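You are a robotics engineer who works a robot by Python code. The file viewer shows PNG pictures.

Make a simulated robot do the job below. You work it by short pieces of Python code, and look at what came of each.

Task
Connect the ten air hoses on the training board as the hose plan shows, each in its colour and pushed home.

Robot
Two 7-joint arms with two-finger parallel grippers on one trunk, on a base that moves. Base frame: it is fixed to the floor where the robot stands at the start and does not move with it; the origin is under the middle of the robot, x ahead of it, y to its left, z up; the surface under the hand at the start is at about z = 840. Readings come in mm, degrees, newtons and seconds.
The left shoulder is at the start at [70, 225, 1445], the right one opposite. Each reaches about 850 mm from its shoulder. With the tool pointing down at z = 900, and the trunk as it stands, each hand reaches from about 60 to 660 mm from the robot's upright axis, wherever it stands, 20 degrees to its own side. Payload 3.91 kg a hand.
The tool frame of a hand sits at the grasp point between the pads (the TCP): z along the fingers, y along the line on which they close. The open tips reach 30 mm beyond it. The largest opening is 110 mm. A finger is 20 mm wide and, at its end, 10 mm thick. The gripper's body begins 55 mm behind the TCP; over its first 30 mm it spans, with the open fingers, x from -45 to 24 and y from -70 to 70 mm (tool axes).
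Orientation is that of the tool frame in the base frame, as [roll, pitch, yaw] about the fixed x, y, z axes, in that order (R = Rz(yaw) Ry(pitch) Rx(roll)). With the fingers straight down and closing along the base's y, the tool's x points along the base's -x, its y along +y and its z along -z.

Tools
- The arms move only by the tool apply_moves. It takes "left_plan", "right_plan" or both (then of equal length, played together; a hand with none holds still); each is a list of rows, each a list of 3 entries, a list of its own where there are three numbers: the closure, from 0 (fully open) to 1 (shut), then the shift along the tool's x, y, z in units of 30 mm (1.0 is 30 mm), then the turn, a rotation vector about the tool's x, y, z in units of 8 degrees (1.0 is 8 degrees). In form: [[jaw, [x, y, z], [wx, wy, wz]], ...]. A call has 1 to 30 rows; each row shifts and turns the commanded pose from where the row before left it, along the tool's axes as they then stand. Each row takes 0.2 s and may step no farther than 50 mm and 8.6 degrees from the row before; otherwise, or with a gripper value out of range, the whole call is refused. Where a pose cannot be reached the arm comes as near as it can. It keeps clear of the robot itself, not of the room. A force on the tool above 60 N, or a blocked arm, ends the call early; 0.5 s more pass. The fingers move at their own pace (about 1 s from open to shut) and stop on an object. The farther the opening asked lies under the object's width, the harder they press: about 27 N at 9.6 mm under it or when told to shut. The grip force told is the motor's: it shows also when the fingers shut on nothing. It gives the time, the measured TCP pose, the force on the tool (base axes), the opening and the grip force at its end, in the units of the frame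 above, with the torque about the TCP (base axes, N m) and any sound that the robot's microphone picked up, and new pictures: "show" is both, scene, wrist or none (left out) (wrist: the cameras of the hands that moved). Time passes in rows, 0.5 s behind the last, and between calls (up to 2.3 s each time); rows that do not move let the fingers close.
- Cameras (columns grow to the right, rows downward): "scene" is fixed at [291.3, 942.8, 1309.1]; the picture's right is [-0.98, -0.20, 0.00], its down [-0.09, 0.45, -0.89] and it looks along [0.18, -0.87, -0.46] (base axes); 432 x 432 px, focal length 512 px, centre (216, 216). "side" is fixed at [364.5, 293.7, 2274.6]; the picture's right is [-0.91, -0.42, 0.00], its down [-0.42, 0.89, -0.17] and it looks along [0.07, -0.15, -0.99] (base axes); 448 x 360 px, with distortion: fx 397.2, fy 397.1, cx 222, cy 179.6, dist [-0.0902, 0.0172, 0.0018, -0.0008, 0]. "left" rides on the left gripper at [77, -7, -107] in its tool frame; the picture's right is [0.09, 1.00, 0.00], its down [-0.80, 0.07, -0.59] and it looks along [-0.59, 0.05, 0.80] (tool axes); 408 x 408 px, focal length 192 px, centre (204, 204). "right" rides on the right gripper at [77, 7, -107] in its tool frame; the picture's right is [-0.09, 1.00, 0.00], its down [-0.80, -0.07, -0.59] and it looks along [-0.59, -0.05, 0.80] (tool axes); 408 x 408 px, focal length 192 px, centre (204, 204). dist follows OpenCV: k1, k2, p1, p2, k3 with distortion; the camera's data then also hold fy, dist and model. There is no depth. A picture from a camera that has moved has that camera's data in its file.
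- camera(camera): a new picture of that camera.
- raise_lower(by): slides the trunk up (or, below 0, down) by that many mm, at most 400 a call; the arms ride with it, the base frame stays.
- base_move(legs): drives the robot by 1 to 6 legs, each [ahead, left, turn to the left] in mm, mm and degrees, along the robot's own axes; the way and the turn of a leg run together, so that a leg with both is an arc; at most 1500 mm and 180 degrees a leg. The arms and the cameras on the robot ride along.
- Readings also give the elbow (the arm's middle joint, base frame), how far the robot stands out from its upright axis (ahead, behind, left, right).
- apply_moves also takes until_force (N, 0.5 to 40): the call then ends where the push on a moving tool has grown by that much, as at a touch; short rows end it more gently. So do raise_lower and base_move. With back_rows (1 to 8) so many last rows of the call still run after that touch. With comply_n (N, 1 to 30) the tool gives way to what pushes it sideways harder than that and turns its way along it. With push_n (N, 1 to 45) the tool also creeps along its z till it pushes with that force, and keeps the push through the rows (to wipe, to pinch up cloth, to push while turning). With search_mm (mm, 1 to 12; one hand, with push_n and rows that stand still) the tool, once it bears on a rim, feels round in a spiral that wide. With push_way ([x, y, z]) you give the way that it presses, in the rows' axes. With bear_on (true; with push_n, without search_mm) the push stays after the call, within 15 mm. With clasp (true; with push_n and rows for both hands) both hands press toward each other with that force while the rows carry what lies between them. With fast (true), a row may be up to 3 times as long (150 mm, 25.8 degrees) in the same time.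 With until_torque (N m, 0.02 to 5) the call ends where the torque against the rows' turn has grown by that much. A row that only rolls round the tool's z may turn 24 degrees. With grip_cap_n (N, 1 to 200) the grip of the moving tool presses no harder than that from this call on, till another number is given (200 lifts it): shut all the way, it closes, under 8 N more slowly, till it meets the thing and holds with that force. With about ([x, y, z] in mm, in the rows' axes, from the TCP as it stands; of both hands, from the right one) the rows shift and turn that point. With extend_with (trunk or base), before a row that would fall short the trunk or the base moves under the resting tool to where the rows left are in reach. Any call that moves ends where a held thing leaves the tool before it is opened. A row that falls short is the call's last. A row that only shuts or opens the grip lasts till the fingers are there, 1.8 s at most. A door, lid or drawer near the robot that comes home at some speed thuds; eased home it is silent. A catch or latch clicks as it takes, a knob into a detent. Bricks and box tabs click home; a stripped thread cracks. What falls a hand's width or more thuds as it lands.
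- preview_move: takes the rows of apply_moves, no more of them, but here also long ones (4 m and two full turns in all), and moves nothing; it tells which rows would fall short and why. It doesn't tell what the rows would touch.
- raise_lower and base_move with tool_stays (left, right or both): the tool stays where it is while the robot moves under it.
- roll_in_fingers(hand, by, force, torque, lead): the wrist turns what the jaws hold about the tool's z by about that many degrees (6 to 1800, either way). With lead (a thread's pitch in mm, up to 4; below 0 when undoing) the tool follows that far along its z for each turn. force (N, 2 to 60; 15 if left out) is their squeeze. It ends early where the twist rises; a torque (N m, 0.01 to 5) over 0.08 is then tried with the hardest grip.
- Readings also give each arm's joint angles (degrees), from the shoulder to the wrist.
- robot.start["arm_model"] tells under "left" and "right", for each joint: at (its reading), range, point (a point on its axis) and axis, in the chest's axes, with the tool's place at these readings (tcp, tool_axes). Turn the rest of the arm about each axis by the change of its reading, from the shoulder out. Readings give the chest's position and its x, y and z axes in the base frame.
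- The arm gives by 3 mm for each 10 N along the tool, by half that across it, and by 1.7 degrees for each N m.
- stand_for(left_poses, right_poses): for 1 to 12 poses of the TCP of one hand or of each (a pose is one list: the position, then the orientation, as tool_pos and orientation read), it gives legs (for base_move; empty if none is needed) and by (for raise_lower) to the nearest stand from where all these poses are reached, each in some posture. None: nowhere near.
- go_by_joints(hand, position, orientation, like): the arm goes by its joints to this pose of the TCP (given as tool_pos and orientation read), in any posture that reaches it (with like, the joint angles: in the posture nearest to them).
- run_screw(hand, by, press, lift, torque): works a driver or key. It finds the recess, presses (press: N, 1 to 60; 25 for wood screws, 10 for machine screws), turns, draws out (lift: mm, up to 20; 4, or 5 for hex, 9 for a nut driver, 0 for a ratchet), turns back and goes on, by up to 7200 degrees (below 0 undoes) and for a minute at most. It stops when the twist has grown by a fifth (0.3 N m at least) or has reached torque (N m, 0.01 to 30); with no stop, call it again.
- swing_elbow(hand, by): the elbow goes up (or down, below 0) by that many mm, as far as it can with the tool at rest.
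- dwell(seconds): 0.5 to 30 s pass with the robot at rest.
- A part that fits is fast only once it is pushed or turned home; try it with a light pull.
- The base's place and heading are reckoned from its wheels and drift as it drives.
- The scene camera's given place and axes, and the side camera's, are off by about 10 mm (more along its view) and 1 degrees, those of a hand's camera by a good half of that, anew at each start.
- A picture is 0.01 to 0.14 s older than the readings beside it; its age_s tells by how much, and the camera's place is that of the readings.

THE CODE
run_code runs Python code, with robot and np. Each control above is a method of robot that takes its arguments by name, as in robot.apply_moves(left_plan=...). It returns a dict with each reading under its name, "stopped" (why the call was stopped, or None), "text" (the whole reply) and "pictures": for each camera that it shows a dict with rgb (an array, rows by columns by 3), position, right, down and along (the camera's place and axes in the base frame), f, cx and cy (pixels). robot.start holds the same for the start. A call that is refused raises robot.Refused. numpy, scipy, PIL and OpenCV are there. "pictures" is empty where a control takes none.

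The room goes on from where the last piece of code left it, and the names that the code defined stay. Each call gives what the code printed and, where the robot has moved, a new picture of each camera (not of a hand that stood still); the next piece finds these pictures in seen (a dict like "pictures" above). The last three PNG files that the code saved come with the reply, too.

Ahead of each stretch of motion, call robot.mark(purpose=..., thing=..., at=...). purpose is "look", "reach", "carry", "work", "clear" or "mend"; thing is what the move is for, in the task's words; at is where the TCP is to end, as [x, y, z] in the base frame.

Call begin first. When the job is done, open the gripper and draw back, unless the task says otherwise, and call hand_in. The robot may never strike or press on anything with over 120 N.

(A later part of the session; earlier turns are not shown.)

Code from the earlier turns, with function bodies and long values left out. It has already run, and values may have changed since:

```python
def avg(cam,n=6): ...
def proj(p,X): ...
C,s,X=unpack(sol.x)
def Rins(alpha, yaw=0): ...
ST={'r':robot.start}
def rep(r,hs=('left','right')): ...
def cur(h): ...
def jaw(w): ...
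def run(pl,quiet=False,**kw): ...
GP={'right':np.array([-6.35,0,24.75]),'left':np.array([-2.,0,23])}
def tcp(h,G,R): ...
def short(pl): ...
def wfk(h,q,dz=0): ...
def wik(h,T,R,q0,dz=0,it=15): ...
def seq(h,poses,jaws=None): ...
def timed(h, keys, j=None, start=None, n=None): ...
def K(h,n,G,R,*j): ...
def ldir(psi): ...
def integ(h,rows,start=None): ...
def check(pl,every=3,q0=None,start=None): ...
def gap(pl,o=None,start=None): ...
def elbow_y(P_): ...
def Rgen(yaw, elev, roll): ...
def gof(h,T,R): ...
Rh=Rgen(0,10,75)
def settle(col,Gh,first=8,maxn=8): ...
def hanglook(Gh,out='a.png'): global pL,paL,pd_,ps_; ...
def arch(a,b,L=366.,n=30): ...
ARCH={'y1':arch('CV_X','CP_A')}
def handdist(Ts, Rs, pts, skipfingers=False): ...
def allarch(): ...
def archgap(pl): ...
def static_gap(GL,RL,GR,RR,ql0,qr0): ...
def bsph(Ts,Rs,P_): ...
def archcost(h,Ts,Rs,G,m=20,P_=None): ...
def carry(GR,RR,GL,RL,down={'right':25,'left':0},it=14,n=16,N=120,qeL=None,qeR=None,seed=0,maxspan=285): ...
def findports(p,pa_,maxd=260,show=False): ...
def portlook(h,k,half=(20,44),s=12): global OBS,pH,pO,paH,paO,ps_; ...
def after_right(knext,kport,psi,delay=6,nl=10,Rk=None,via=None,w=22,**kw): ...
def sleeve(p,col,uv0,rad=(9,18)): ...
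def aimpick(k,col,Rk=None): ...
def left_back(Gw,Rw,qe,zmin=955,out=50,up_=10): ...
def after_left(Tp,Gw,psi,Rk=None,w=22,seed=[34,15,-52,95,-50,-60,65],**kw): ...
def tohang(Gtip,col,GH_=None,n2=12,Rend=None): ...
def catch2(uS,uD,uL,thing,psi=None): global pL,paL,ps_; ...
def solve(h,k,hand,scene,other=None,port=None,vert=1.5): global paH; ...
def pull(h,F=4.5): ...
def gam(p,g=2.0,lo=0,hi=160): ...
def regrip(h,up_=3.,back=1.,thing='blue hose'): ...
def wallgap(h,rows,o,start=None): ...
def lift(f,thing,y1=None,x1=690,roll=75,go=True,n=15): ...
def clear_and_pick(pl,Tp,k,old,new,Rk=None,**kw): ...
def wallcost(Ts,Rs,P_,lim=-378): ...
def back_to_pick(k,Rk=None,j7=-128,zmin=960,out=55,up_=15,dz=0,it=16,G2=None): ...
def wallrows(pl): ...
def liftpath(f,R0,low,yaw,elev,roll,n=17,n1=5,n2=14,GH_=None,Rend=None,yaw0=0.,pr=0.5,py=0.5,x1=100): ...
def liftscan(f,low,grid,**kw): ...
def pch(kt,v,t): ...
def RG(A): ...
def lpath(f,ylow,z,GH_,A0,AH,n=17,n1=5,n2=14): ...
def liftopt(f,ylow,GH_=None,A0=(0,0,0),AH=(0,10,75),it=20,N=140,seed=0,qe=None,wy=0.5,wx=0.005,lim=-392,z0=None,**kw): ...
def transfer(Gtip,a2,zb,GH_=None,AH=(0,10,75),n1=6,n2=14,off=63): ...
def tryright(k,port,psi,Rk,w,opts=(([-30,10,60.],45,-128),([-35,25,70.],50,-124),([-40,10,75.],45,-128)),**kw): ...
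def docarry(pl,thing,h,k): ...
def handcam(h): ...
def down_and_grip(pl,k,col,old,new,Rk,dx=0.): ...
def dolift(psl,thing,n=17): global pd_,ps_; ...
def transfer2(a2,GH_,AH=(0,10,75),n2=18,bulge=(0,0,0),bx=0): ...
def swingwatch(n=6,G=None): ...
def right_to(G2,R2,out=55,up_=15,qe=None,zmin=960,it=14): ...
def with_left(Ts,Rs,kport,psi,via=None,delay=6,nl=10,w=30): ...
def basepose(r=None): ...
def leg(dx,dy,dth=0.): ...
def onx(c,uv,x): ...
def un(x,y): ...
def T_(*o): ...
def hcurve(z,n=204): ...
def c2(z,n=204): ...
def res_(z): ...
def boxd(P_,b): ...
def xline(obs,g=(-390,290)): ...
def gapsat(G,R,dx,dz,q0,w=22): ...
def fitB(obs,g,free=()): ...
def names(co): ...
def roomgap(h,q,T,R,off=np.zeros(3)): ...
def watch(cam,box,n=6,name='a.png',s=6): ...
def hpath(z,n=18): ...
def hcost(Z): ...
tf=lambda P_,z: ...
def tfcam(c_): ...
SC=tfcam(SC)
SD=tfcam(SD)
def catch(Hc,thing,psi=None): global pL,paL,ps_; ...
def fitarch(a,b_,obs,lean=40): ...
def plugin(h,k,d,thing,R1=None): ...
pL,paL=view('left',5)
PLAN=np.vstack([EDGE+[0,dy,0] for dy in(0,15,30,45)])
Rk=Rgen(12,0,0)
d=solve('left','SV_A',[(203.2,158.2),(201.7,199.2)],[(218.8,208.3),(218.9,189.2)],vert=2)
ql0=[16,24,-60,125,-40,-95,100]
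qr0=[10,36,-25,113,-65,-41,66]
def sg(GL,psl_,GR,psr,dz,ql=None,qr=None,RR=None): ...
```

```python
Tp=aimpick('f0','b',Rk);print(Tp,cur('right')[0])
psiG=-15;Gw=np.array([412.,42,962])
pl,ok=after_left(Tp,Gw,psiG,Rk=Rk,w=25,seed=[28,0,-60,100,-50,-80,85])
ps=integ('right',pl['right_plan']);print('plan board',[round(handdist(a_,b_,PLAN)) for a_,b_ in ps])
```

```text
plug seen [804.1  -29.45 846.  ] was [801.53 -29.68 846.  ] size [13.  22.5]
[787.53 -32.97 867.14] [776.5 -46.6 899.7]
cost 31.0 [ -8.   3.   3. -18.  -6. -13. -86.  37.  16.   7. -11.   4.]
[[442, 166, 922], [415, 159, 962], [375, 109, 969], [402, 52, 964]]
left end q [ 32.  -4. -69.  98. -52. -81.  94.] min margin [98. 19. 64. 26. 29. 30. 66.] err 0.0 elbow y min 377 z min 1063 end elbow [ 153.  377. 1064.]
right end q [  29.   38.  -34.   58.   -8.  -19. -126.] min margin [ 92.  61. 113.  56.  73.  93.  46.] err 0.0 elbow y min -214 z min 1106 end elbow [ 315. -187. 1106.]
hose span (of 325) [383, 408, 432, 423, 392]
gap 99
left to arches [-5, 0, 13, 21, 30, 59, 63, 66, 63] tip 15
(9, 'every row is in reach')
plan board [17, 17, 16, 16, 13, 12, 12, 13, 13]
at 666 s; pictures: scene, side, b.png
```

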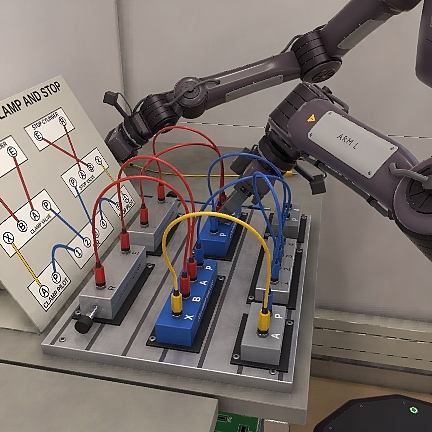

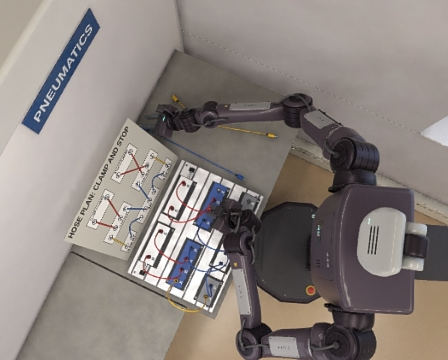

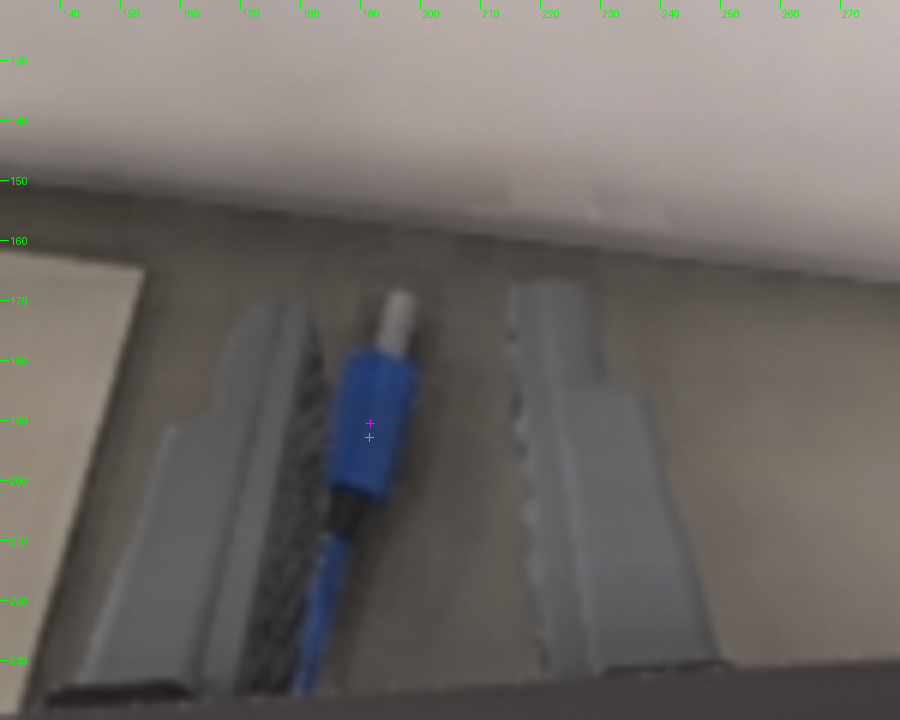

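```python
down_and_grip(pl,'f0','b','red hose','blue hose',Rk,dx=-0.8)
```

```text
t 669.2 stopped None chest [-3.6, 124.6, 1312.3]
left pos=[392.4, 45.3, 983.8] orient=[179.6, 35.3, 165.2] force=[-0.3, -0.2, 0.0] torque=[0.05, -0.01, 0.02] width=40.0 force=0.1 joint =[30.9, -3.4, -69.8, 99.3, -46.6, -82.9, 88.3] elbow=[147.4, 381.2, 1062.3]
right pos=[786.0, -31.4, 873.5] orient=[180.0, -55.0, 11.9] force=[0.0, -0.4, 0.4] torque=[-0.04, 0.02, 0.01] width=25.1 force=0.0 joint =[29.2, 37.7, -34.7, 58.1, -8.3, -19.1, -125.7] elbow=[312.9, -185.9, 1104.6]
  | left joints allow a turn about the tool's z of: [260.0, -170.0]
  | right joints allow a turn about the tool's z of: [140.0, -120.0]
plug [801.85 -27.53 846.  ] [16.75 26.25] correction [-1.5   0.18 -6.36]
t 672.2 stopped None chest [-4.1, 123.6, 1312.2]
right pos=[785.0, -31.2, 864.6] orient=[-179.9, -55.2, 11.7] force=[0.0, -0.7, 1.9] torque=[0.0, -0.01, -0.01] width=12.6 force=24.1 joint =[29.2, 36.9, -35.3, 56.7, -7.3, -18.1, -126.0] elbow=[317.4, -184.7, 1104.5]
  | right joints allow a turn about the tool's z of: [150.0, -120.0]
  | a touch in row 6; it went on from row 7
at 672 s; pictures: scene, right, left, side, b.png, a.png
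```

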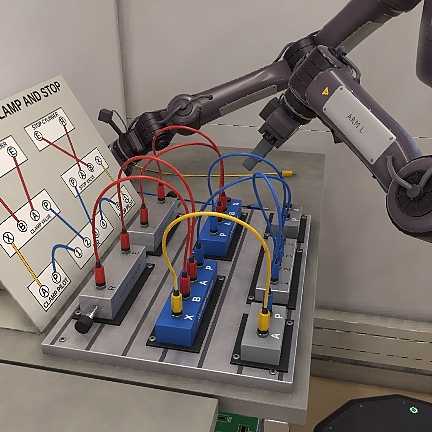

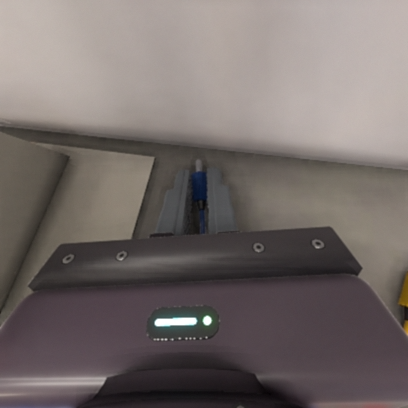

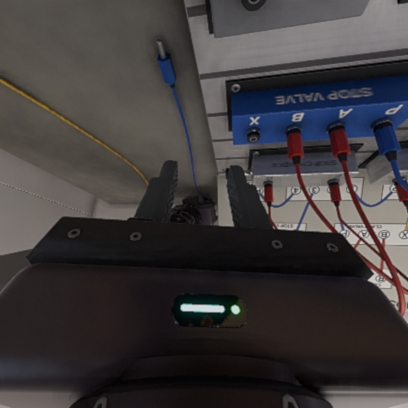

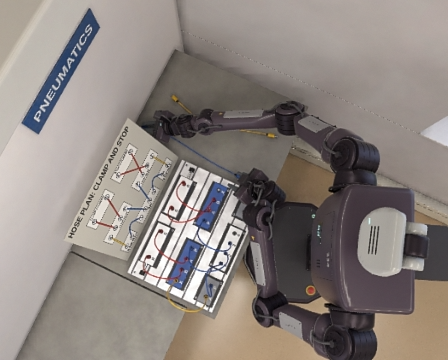

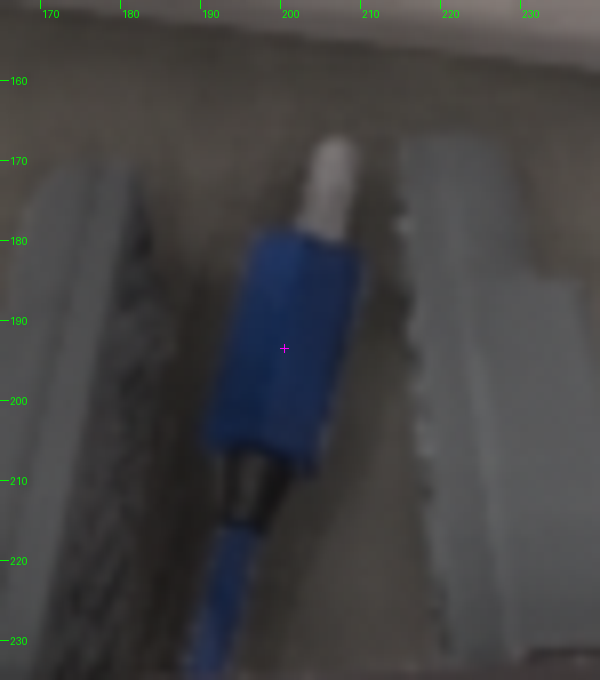

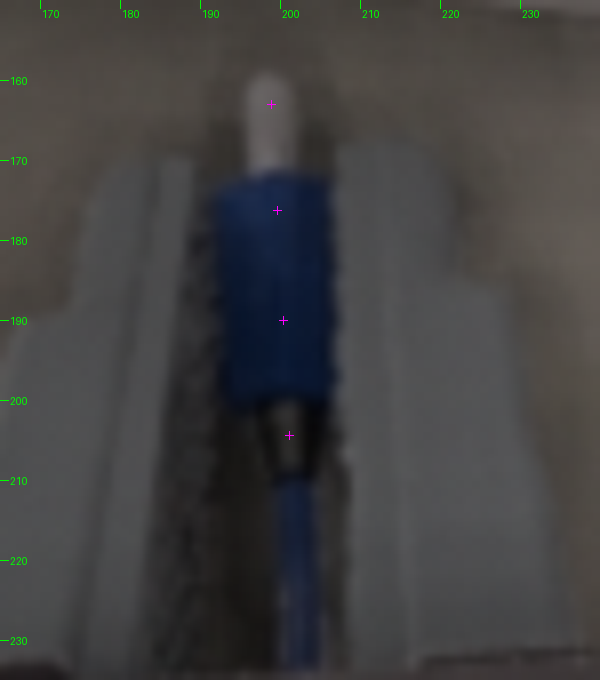

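```python
def peel(Gk,Ak,kt):
    t=np.arange(kt[-1]+1);G=pch(kt,Gk,t);A=pch(kt,Ak,t);Rs=RG(A);Ts=G-Rs@GP['right'];pl=seq('right',list(zip(Ts[1:],Rs[1:])))
    o=check(pl);ey=elbow_y(np.array([x[2] for x in o['right']])).min()
    print('steps',max(np.linalg.norm(r_[1])*30 for r_ in pl['right_plan']).round(1),max(np.linalg.norm(r_[2])*8 for r_ in pl['right_plan']).round(1),'gap',min(gap(pl,o)),'elbow',ey.round(),'wall',wallgap('right',pl['right_plan'],o['right']).round())
    print('plan board',handdist(Ts,Rs,PLAN).round().astype(int).tolist());print(short(pl));return pl
f=X['f0'].copy();kt=[0,3,7,10,13,17,21,24,28]
Gk=[f,[797,-48,890],[788,-64,1000],[771,-64,1095],[742,-60,1150],[679,-53,1200],[612,-46,1227],[582,-43,1252],[578,-42,1298]]
Ak=[[12,0,0],[11,0,2],[7,2,20],[4,4,36],[2,6,52],[0,9,71],[0,10,85],[0,10,90],[0,10,90]]
pl=peel(Gk,Ak,kt)
```

```text
right end q [-17.  32.  48. 134. -41.  -2. -34.] min margin [46. 49. 99. 10. 43. 92. 47.] err 0.0 elbow y min -285 z min 1060 end elbow [ 131. -247. 1070.]
steps 33.5 5.7 gap 100 elbow -359.0 wall -347.0
plan board [12, 15, 22, 22, 28, 37, 50, 66, 68, 68, 71, 78, 89, 102, 114, 125, 138, 152, 167, 182, 197, 210, 223, 235, 244, 252, 262, 270, 274]
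(28, 'every row is in reach')
at 672 s; pictures: scene, side
```

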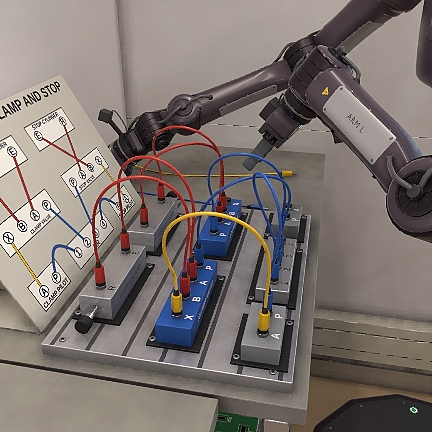

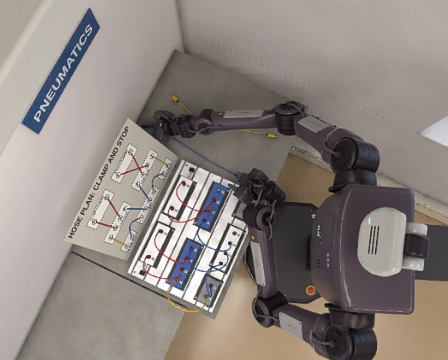

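```python
robot.mark(purpose='carry',thing='blue hose',at=list(integ('right',pl['right_plan'])[-1][0]+[0,0,100]));r=run(pl)
if not r['stopped']:
    r=robot.raise_lower(by=100);ST['r']=r;rep(r,['left','right'])
    Gh=gof('right',*cur('right'))+[-63,12,-376];settle('b',Gh,first=3,maxn=10);hanglook(Gh)
    for nm,c_ in(('scene',SC),('side',SD),('left',paL)): print(nm,proj(c_,Gh)[0].round(1))
```

```text
t 678.1 stopped None chest [-4.1, 122.9, 1311.7]
right pos=[561.6, -64.7, 1297.1] orient=[-81.9, -6.0, -54.9] force=[0.3, -0.3, 0.2] torque=[-0.03, -0.01, 0.01] width=12.6 force=24.1 joint =[-15.8, 31.4, 48.0, 133.1, -42.5, -1.3, -34.7] elbow=[135.0, -242.0, 1068.3]
  | right joints allow a turn about the tool's z of: [210.0, -150.0]
t 680.1 stopped None chest [-3.9, 123.1, 1411.7]
left pos=[393.7, 46.4, 1082.8] orient=[179.6, 35.4, 165.3] force=[0.1, 0.4, -0.3] torque=[0.02, 0.0, 0.0] width=40.0 force=0.1 joint =[31.0, -3.3, -69.7, 99.2, -46.3, -82.7, 88.0] elbow=[146.7, 381.1, 1162.2]
right pos=[562.3, -65.3, 1394.5] orient=[-81.9, -5.9, -54.9] force=[0.3, -0.3, -0.4] torque=[0.01, 0.0, 0.01] width=12.6 force=24.0 joint =[-15.5, 31.2, 47.9, 133.0, -42.8, -1.4, -34.8] elbow=[134.0, -242.2, 1170.2]
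t 683.2 motion 103.0
t 689.2 motion 2.2
scene [204.2 116.4]
side [213.9 143.4]
left [167.9 186.7]
at 689 s; pictures: scene, right, left, side, a.png
```

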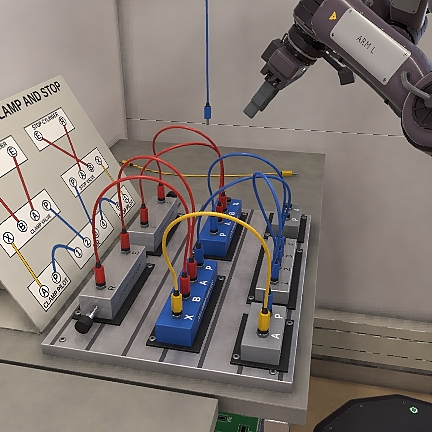

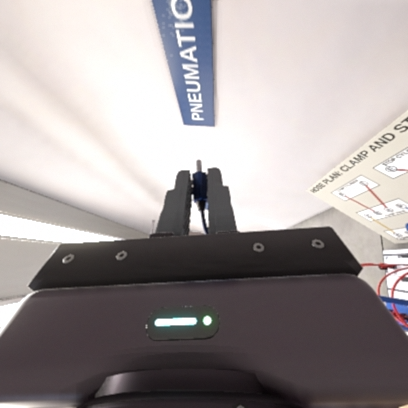

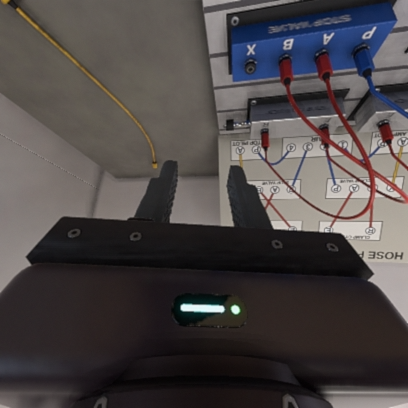

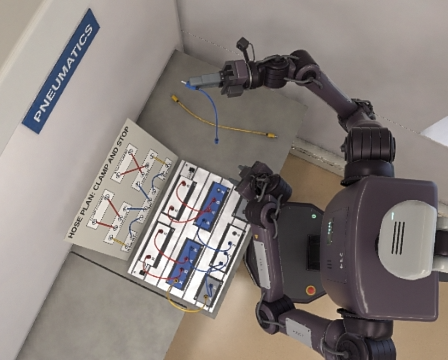

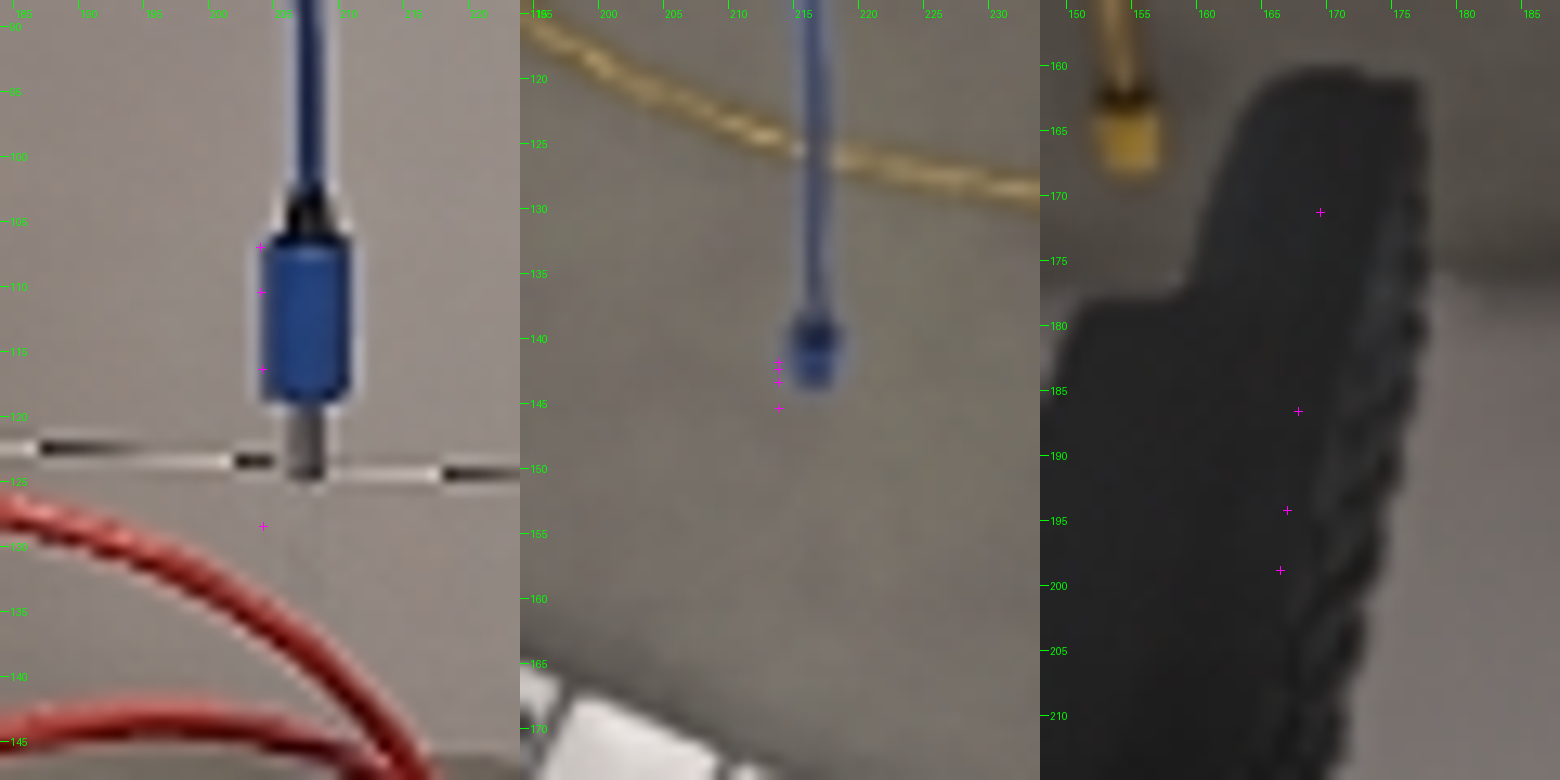

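```python
catch2((207.5,112.5),(216.7,141.0),None,'blue hose',psi=-18)
```

```text
plug [ 510.84  -41.64 1026.89] [ 0.1  0.  -0.4 -0.1] reading - sight [ 1.13 -1.72  1.17]
left end q [ 47. -21. -77.  62. -34. -61.  82.] min margin [100.   2.  69.  49.  39.  35.  84.] err 0.0 elbow y min 302 z min 1168 end elbow [ 216.  302. 1229.]
121 (9, "left hand would fall short: row 4, 6, 7, 8 (row 4: the arm would meet the robot's body; short by 21.0 mm and 1.0 degrees; no clear posture reaches the last pose from here; it does with the base -71.0 mm ahead and -71.0 to the left; it does with the tool turned by [-12.0, 4.0, -9.0] degrees about the base axes; with extend_with the robot looks for a place from which the rows are in reach)")
left to arches [105, 103, 106, 109, 108, 107, 105, 105, 105] tip 124
at 689 s; pictures: scene, side
```

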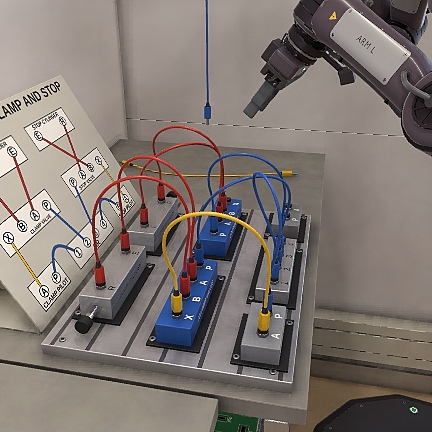

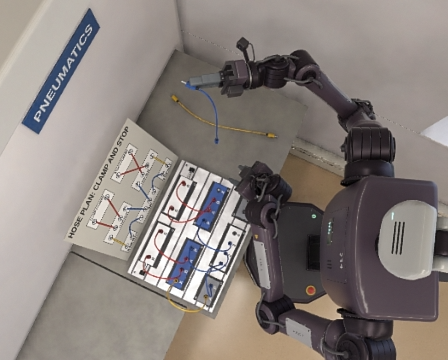

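```python
Hc=np.array([510.84,-41.64,1026.89])+[0.8,-1.0,1.5]
for psi in(-30,-38,-46):
    Rg=Rins(35,psi);pre=Hc-ldir(psi)*42+[0,0,3]
    pl=timed('left',[K('left',6,pre,Rg,jaw(34)),K('left',10,Hc,Rg,jaw(28))]);o=check(pl);print(psi,min(gap(pl,o)),short(pl)[1][:150]);archgap(pl)
```

```text
left end q [ 47. -18. -75.  64. -38. -54.  74.] min margin [98.  5. 72. 47. 38. 35. 85.] err 0.0 elbow y min 319 z min 1164 end elbow [ 217.  319. 1226.]
-30 128 left hand would fall short: row 9, 10 (row 9: the arm would meet the robot's body; short by 8.0 mm and 0.0 degrees; no clear posture reaches the last 
left to arches [105, 98, 91, 86, 85, 85, 87, 88, 89, 90] tip 120
left end q [ 48. -17. -73.  63. -42. -48.  67.] min margin [98.  6. 74. 46. 37. 36. 86.] err 0.0 elbow y min 326 z min 1164 end elbow [ 219.  326. 1227.]
-38 132 every row is in reach
left to arches [103, 93, 82, 73, 71, 71, 74, 77, 80, 81] tip 119
left end q [ 48. -17. -71.  62. -45. -43.  61.] min margin [98.  6. 76. 46. 35. 37. 86.] err 0.0 elbow y min 330 z min 1164 end elbow [ 221.  330. 1229.]
-46 136 every row is in reach
left to arches [102, 89, 73, 62, 58, 58, 62, 67, 72, 75] tip 119
at 689 s; pictures: scene, side
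```

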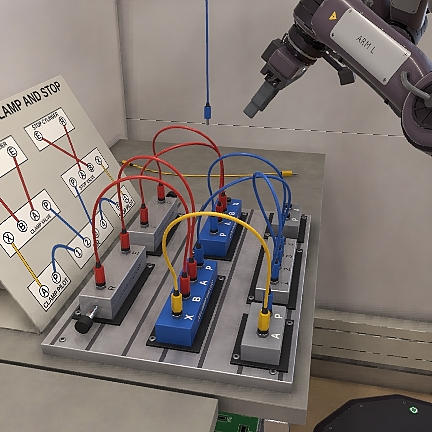

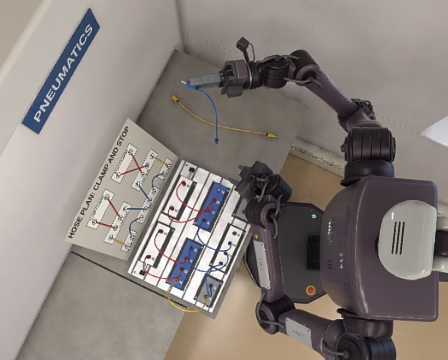

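```python
import inspect
print(cur('left'),cur('right'))
```

```text
(array([ 393.1,   45.5, 1084. ]), array([[-0.79,  0.25,  0.56],
       [ 0.21,  0.97, -0.14],
       [-0.58,  0.01, -0.82]])) (array([ 562.7,  -65.3, 1396.1]), array([[ 0.57,  0.17,  0.8 ],
       [-0.81, -0.  ,  0.58],
       [ 0.1 , -0.98,  0.14]]))
at 689 s; pictures: none, as the robot has not moved
```

```python
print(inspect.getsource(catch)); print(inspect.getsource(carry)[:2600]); 
from PIL import Image
ps_=avg('scene',3); pd_=avg('side',3)
print(type(ps_))
def big(p,out,s=2.5):
    im=p['rgb'] if isinstance(p,dict) else p
    im=np.clip(im,0,255).astype(np.uint8)
    Image.fromarray(im).resize((int(im.shape[1]*s),int(im.shape[0]*s)),Image.BICUBIC).save(out)
big(ps_,'b.png');big(pd_,'c.png')
hanglook(Hc)
```

```text
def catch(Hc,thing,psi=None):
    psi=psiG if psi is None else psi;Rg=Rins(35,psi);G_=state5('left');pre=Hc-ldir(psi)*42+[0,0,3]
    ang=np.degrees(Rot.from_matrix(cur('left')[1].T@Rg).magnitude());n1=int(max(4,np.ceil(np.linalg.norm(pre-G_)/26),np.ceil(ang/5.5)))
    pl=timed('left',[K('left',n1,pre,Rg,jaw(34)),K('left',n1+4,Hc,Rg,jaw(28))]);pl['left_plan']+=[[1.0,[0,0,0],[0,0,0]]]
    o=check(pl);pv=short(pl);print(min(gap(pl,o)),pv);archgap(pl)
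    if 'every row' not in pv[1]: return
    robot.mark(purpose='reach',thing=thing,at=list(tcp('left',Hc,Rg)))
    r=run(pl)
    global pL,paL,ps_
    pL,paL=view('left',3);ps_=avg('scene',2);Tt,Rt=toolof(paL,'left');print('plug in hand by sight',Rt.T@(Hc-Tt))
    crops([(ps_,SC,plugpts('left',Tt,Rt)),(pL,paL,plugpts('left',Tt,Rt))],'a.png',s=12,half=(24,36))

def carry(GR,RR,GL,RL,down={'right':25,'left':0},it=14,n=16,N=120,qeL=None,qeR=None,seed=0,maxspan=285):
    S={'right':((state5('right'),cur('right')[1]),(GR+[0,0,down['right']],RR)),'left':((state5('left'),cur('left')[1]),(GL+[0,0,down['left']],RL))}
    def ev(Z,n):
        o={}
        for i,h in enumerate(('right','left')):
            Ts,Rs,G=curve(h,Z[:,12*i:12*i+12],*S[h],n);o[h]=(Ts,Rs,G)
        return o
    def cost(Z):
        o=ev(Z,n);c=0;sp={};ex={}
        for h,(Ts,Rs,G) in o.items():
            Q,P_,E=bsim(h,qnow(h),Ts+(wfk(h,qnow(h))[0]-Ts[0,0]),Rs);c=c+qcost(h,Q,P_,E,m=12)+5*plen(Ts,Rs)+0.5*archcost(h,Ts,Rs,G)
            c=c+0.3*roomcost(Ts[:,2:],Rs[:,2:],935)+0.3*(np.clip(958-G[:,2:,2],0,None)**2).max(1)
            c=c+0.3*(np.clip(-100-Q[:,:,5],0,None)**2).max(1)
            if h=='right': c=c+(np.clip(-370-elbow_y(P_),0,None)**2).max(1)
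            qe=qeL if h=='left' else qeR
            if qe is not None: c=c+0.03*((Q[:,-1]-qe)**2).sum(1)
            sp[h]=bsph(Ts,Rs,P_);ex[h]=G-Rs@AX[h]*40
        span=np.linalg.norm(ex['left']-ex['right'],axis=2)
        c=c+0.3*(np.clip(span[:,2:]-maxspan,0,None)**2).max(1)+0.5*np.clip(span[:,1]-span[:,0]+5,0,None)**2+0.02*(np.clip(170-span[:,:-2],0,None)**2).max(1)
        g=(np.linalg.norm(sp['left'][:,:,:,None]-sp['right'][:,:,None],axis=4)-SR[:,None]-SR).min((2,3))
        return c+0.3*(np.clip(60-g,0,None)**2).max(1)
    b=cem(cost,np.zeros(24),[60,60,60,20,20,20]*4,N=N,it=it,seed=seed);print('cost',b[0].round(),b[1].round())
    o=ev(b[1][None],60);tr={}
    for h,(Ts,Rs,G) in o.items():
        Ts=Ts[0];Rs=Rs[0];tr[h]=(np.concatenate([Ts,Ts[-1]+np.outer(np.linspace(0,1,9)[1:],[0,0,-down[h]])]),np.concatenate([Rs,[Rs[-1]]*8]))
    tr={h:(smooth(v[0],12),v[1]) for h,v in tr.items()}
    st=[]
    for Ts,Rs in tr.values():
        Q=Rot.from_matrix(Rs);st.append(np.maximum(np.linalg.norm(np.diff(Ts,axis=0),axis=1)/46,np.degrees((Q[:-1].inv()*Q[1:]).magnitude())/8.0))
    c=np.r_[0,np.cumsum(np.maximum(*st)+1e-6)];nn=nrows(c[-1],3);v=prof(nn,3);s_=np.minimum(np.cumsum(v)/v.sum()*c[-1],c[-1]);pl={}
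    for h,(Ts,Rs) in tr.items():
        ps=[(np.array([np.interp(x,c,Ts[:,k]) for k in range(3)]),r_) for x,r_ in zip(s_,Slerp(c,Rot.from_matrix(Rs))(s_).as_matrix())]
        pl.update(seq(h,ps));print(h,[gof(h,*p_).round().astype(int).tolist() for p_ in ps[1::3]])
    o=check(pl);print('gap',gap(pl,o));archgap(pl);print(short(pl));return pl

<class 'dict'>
at 689 s; pictures: b.png, c.png, a.png
```

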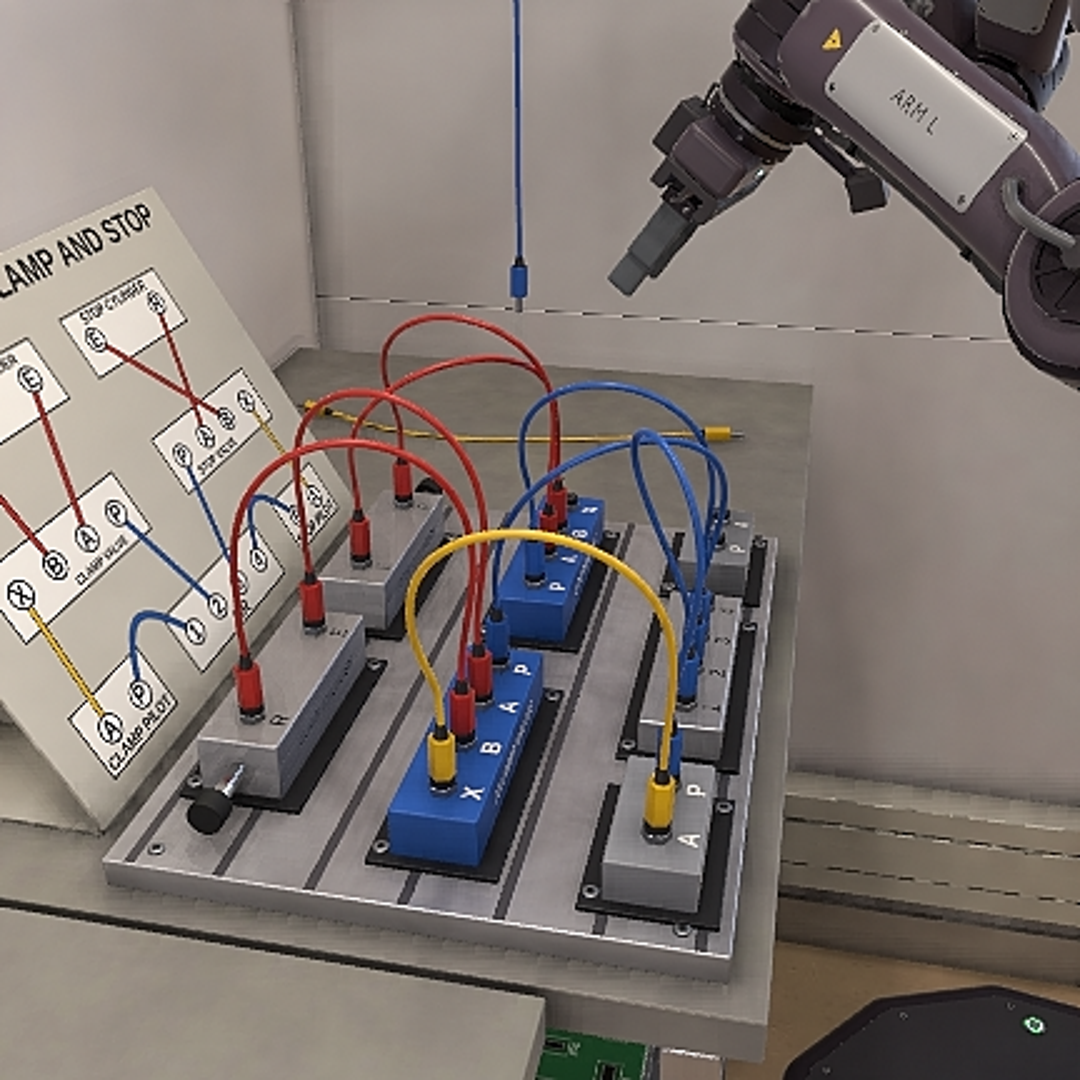

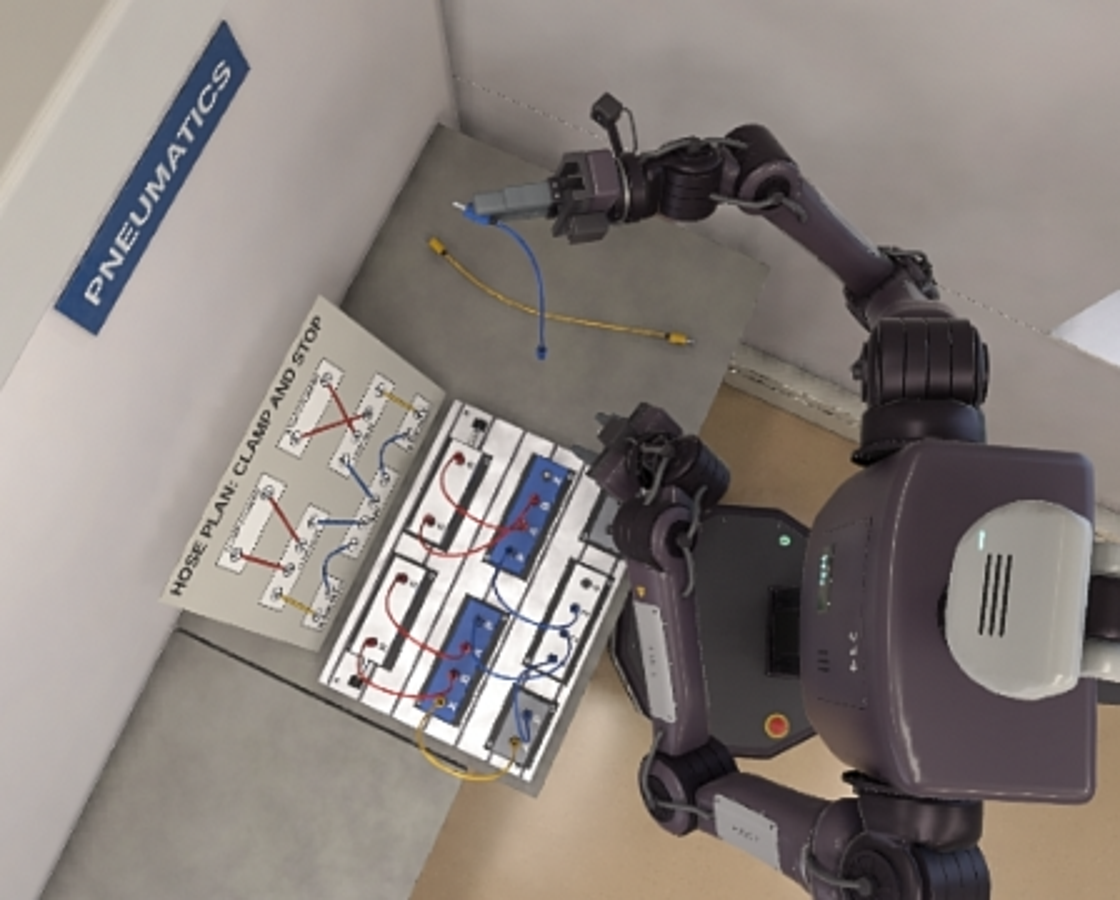

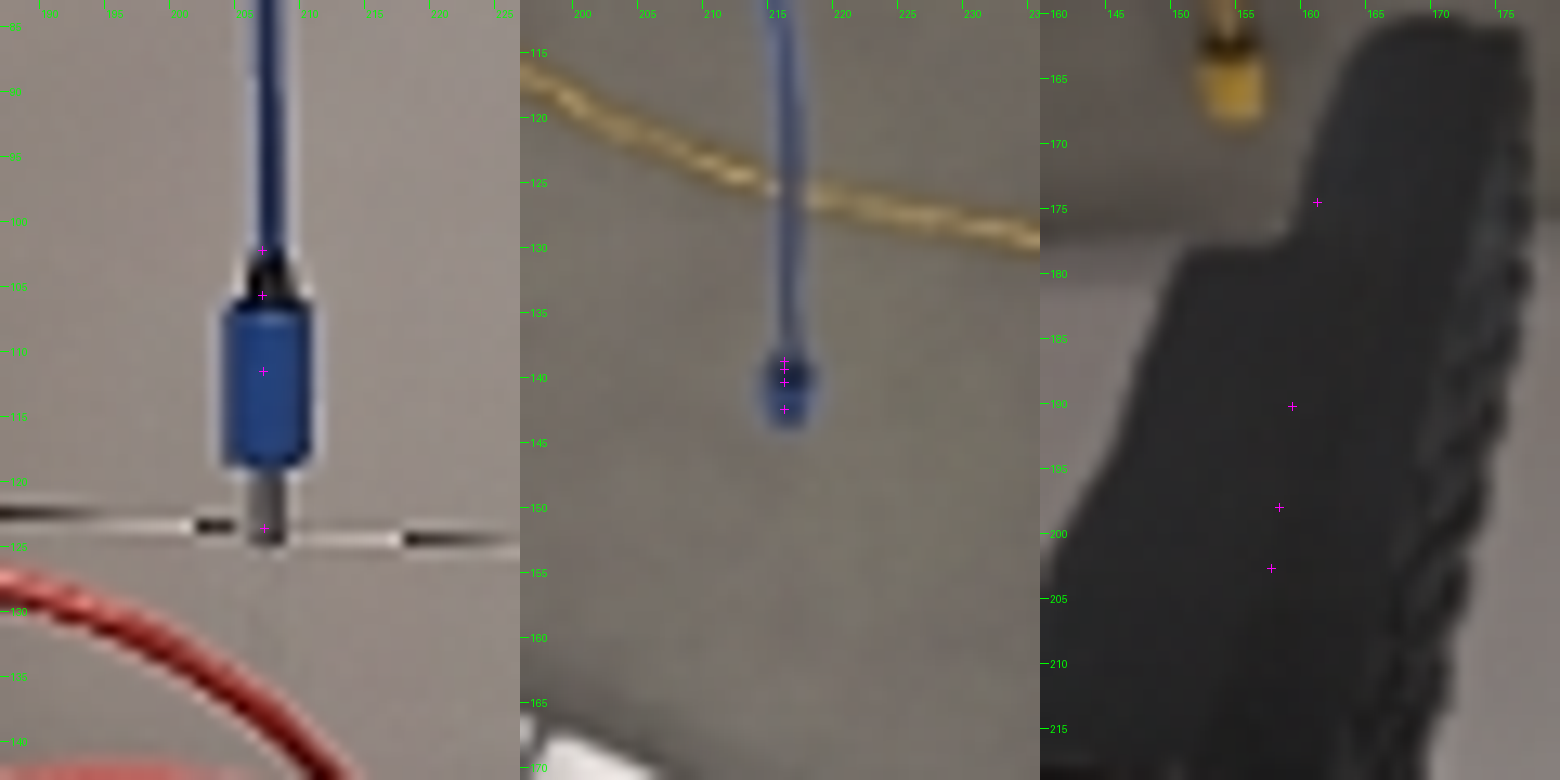

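```python
catch(Hc,'blue hose',-40)
```

```text
left end q [ 48. -17. -73.  63. -43. -47.  66.] min margin [99.  6. 74. 47. 36. 37. 86.] err 0.0 elbow y min 327 z min 1165 end elbow [ 220.  327. 1227.]
133 (10, 'every row is in reach')
left to arches [101, 87, 73, 68, 68, 71, 74, 78, 79, 79] tip 120
t 692.4 stopped None chest [-3.6, 122.6, 1413.3]
left pos=[496.5, -29.2, 1046.4] orient=[180.0, 35.0, 140.0] force=[-0.1, 0.5, -0.8] torque=[0.0, 0.0, -0.03] width=12.0 force=26.9 joint =[55.4, -16.8, -80.9, 62.3, -44.7, -39.9, 77.7] elbow=[239.4, 338.2, 1256.6]
  | left joints allow a turn about the tool's z of: [70.0, 0.0]
plug in hand by sight [-6.7  -0.22 28.44]
at 692 s; pictures: scene, left, side, a.png
```

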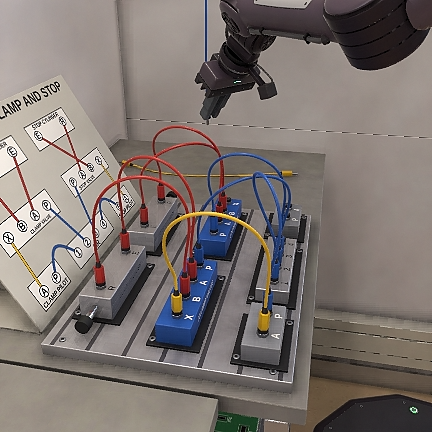

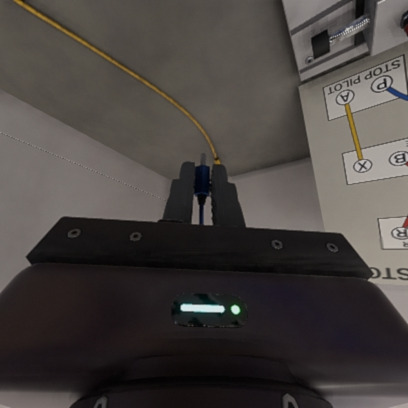

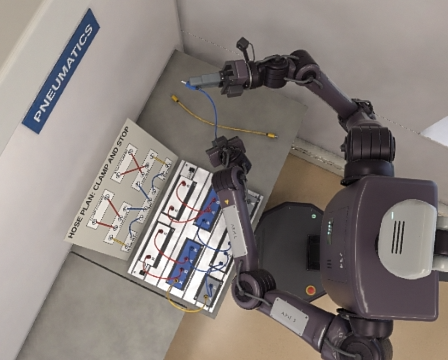

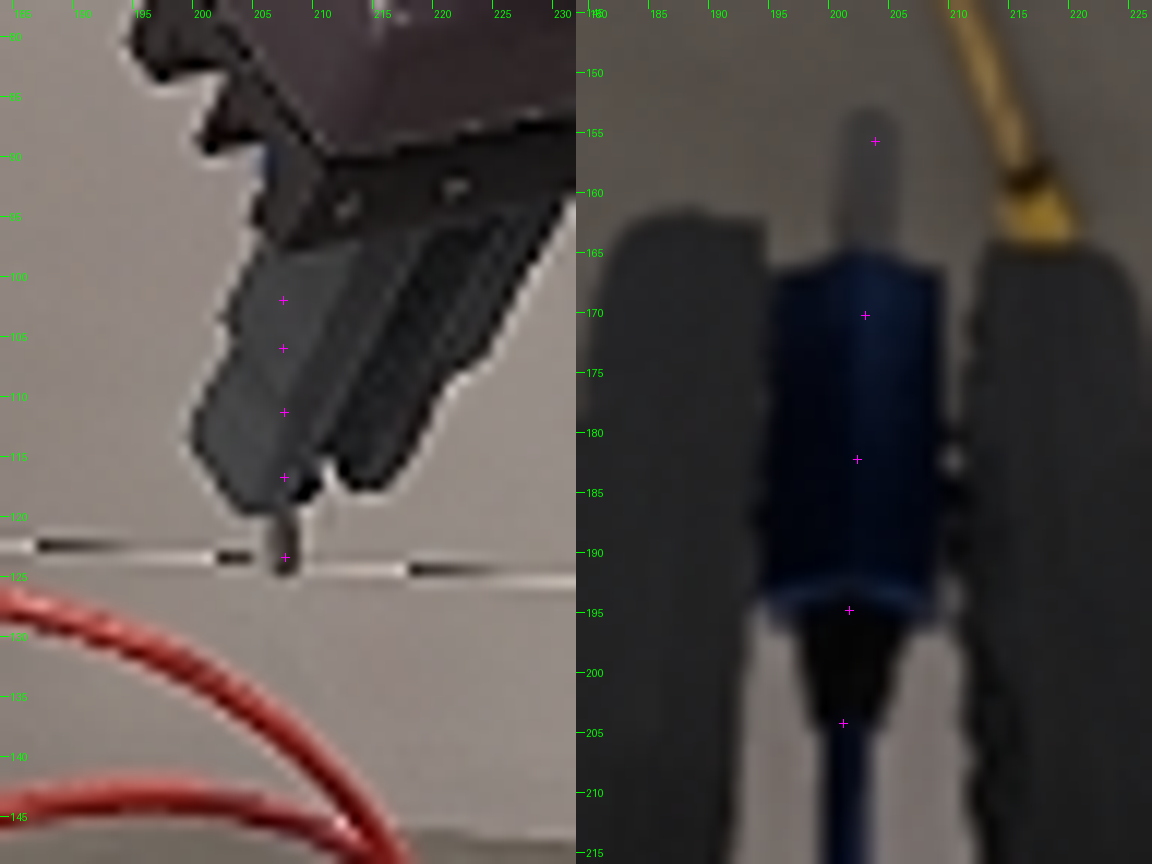

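```python
import time
t0=time.time()
pl=carry(X['SP_P']+[0,0,46],Rins(35,72),np.array([300,222,965.]),Rins(35,-12),it=18,N=150)
print(time.time()-t0)
```

```text
cost 179.0 [  57.  -40.  -48.   -7.    7.   16.  152. -108.   39.    9.  -13.   -0.  -15.   -5.    0.    1.   -8.   -6.  -34.   55.   -6.   -1.    0.    4.]
right [[576, -42, 1372], [562, -34, 1270], [529, -12, 1169], [457, 36, 1076], [364, 101, 992], [334, 122, 943]]
left [[499, -29, 1025], [444, 35, 1010], [381, 118, 992], [333, 183, 977], [306, 216, 967], [300, 222, 965]]
right end q [-35.  16.   2. 123. -54. -42.  11.] min margin [ 31.  39.  98.  11.  21.  72. 138.] err 0.0 elbow y min -260 z min 1162 end elbow [  19. -196. 1165.]
left end q [  56.   37. -116.  124.   -3.  -65.   89.] min margin [114.   8.  31.  20.  40.  50.  82.] err 0.0 elbow y min 340 z min 1221 end elbow [ 120.  582. 1267.]
hose span (of 325) [319, 289, 256, 244, 234, 206, 157, 114, 108]
gap [133, 136, 142, 155, 163, 167, 171, 172, 169, 159, 144, 124, 101, 76, 61, 53, 55]
right to arches [317, 307, 293, 271, 240, 211, 183, 158, 137, 121, 108, 93, 75, 70, 81, 89, 89] tip 74
left to arches [76, 72, 65, 55, 46, 46, 44, 48, 37, 30, 23, 23, 22, 21, 23, 24, 24] tip 41
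(17, 'every row is in reach')
34.65291404724121
at 692 s; pictures: scene, side
```

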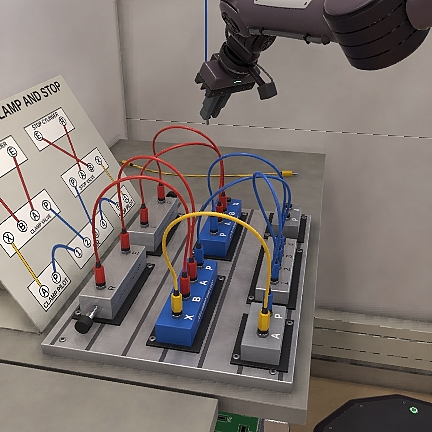

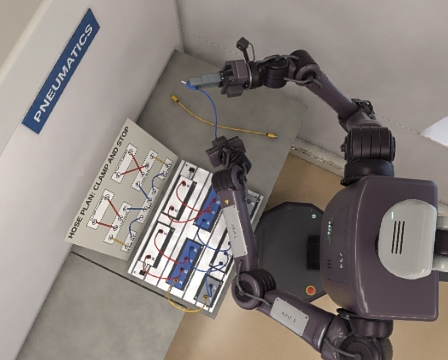

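```python
r=docarry(pl,'blue hose','right','SP_P')
```

```text
t 697.0 stopped None chest [-6.2, 125.0, 1413.6]
right pos=[325.3, 103.7, 961.8] orient=[179.7, 34.9, -108.4] force=[-0.4, -0.1, -0.3] torque=[-0.01, 0.0, 0.04] width=12.6 force=24.1 joint =[-34.6, 17.3, 1.3, 123.2, -53.4, -42.2, 12.4] elbow=[20.6, -197.2, 1168.0]
left pos=[279.2, 225.6, 983.6] orient=[180.0, 35.1, 167.8] force=[-0.1, 0.3, 0.1] torque=[0.0, 0.04, 0.02] width=12.0 force=26.8 joint =[55.9, 36.9, -116.0, 124.0, -3.8, -64.9, 89.0] elbow=[123.6, 582.6, 1266.4]
  | left joints allow a turn about the tool's z of: [350.0, -210.0]
  | right joints allow a turn about the tool's z of: [90.0, -210.0]
SP_A 0.78 [171.9 110. ] [0.4 1.4] | SP_P 0.78 [194.8 141.3] [0.3 0.8] | SV_X 0.62 [ 70.7 158.6] [0.8 1.2] | 
refined [-0.15 -0.52 -0.39  0.07 -0.05  0.05] {'SP_A': [0.0, -0.1], 'SP_P': [0.0, 0.1], 'SV_X': [-0.1, -0.2]}
scene tip,centre,back,boot,port [[288.5, 203.1], [289.3, 190.2], [289.8, 183.9], [290.0, 179.7], [286.5, 213.8]]
right tip,centre,back,boot,port [[199.0, 163.5], [200.4, 190.0], [201.1, 203.7], [201.7, 213.2], [194.8, 141.5]]
left tip,centre,back,boot,port [[123.4, 160.0], [119.4, 180.1], [117.3, 190.3], [115.9, 197.2], [126.4, 144.5]]
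at 697 s; pictures: scene, right, left, side, a.png
```

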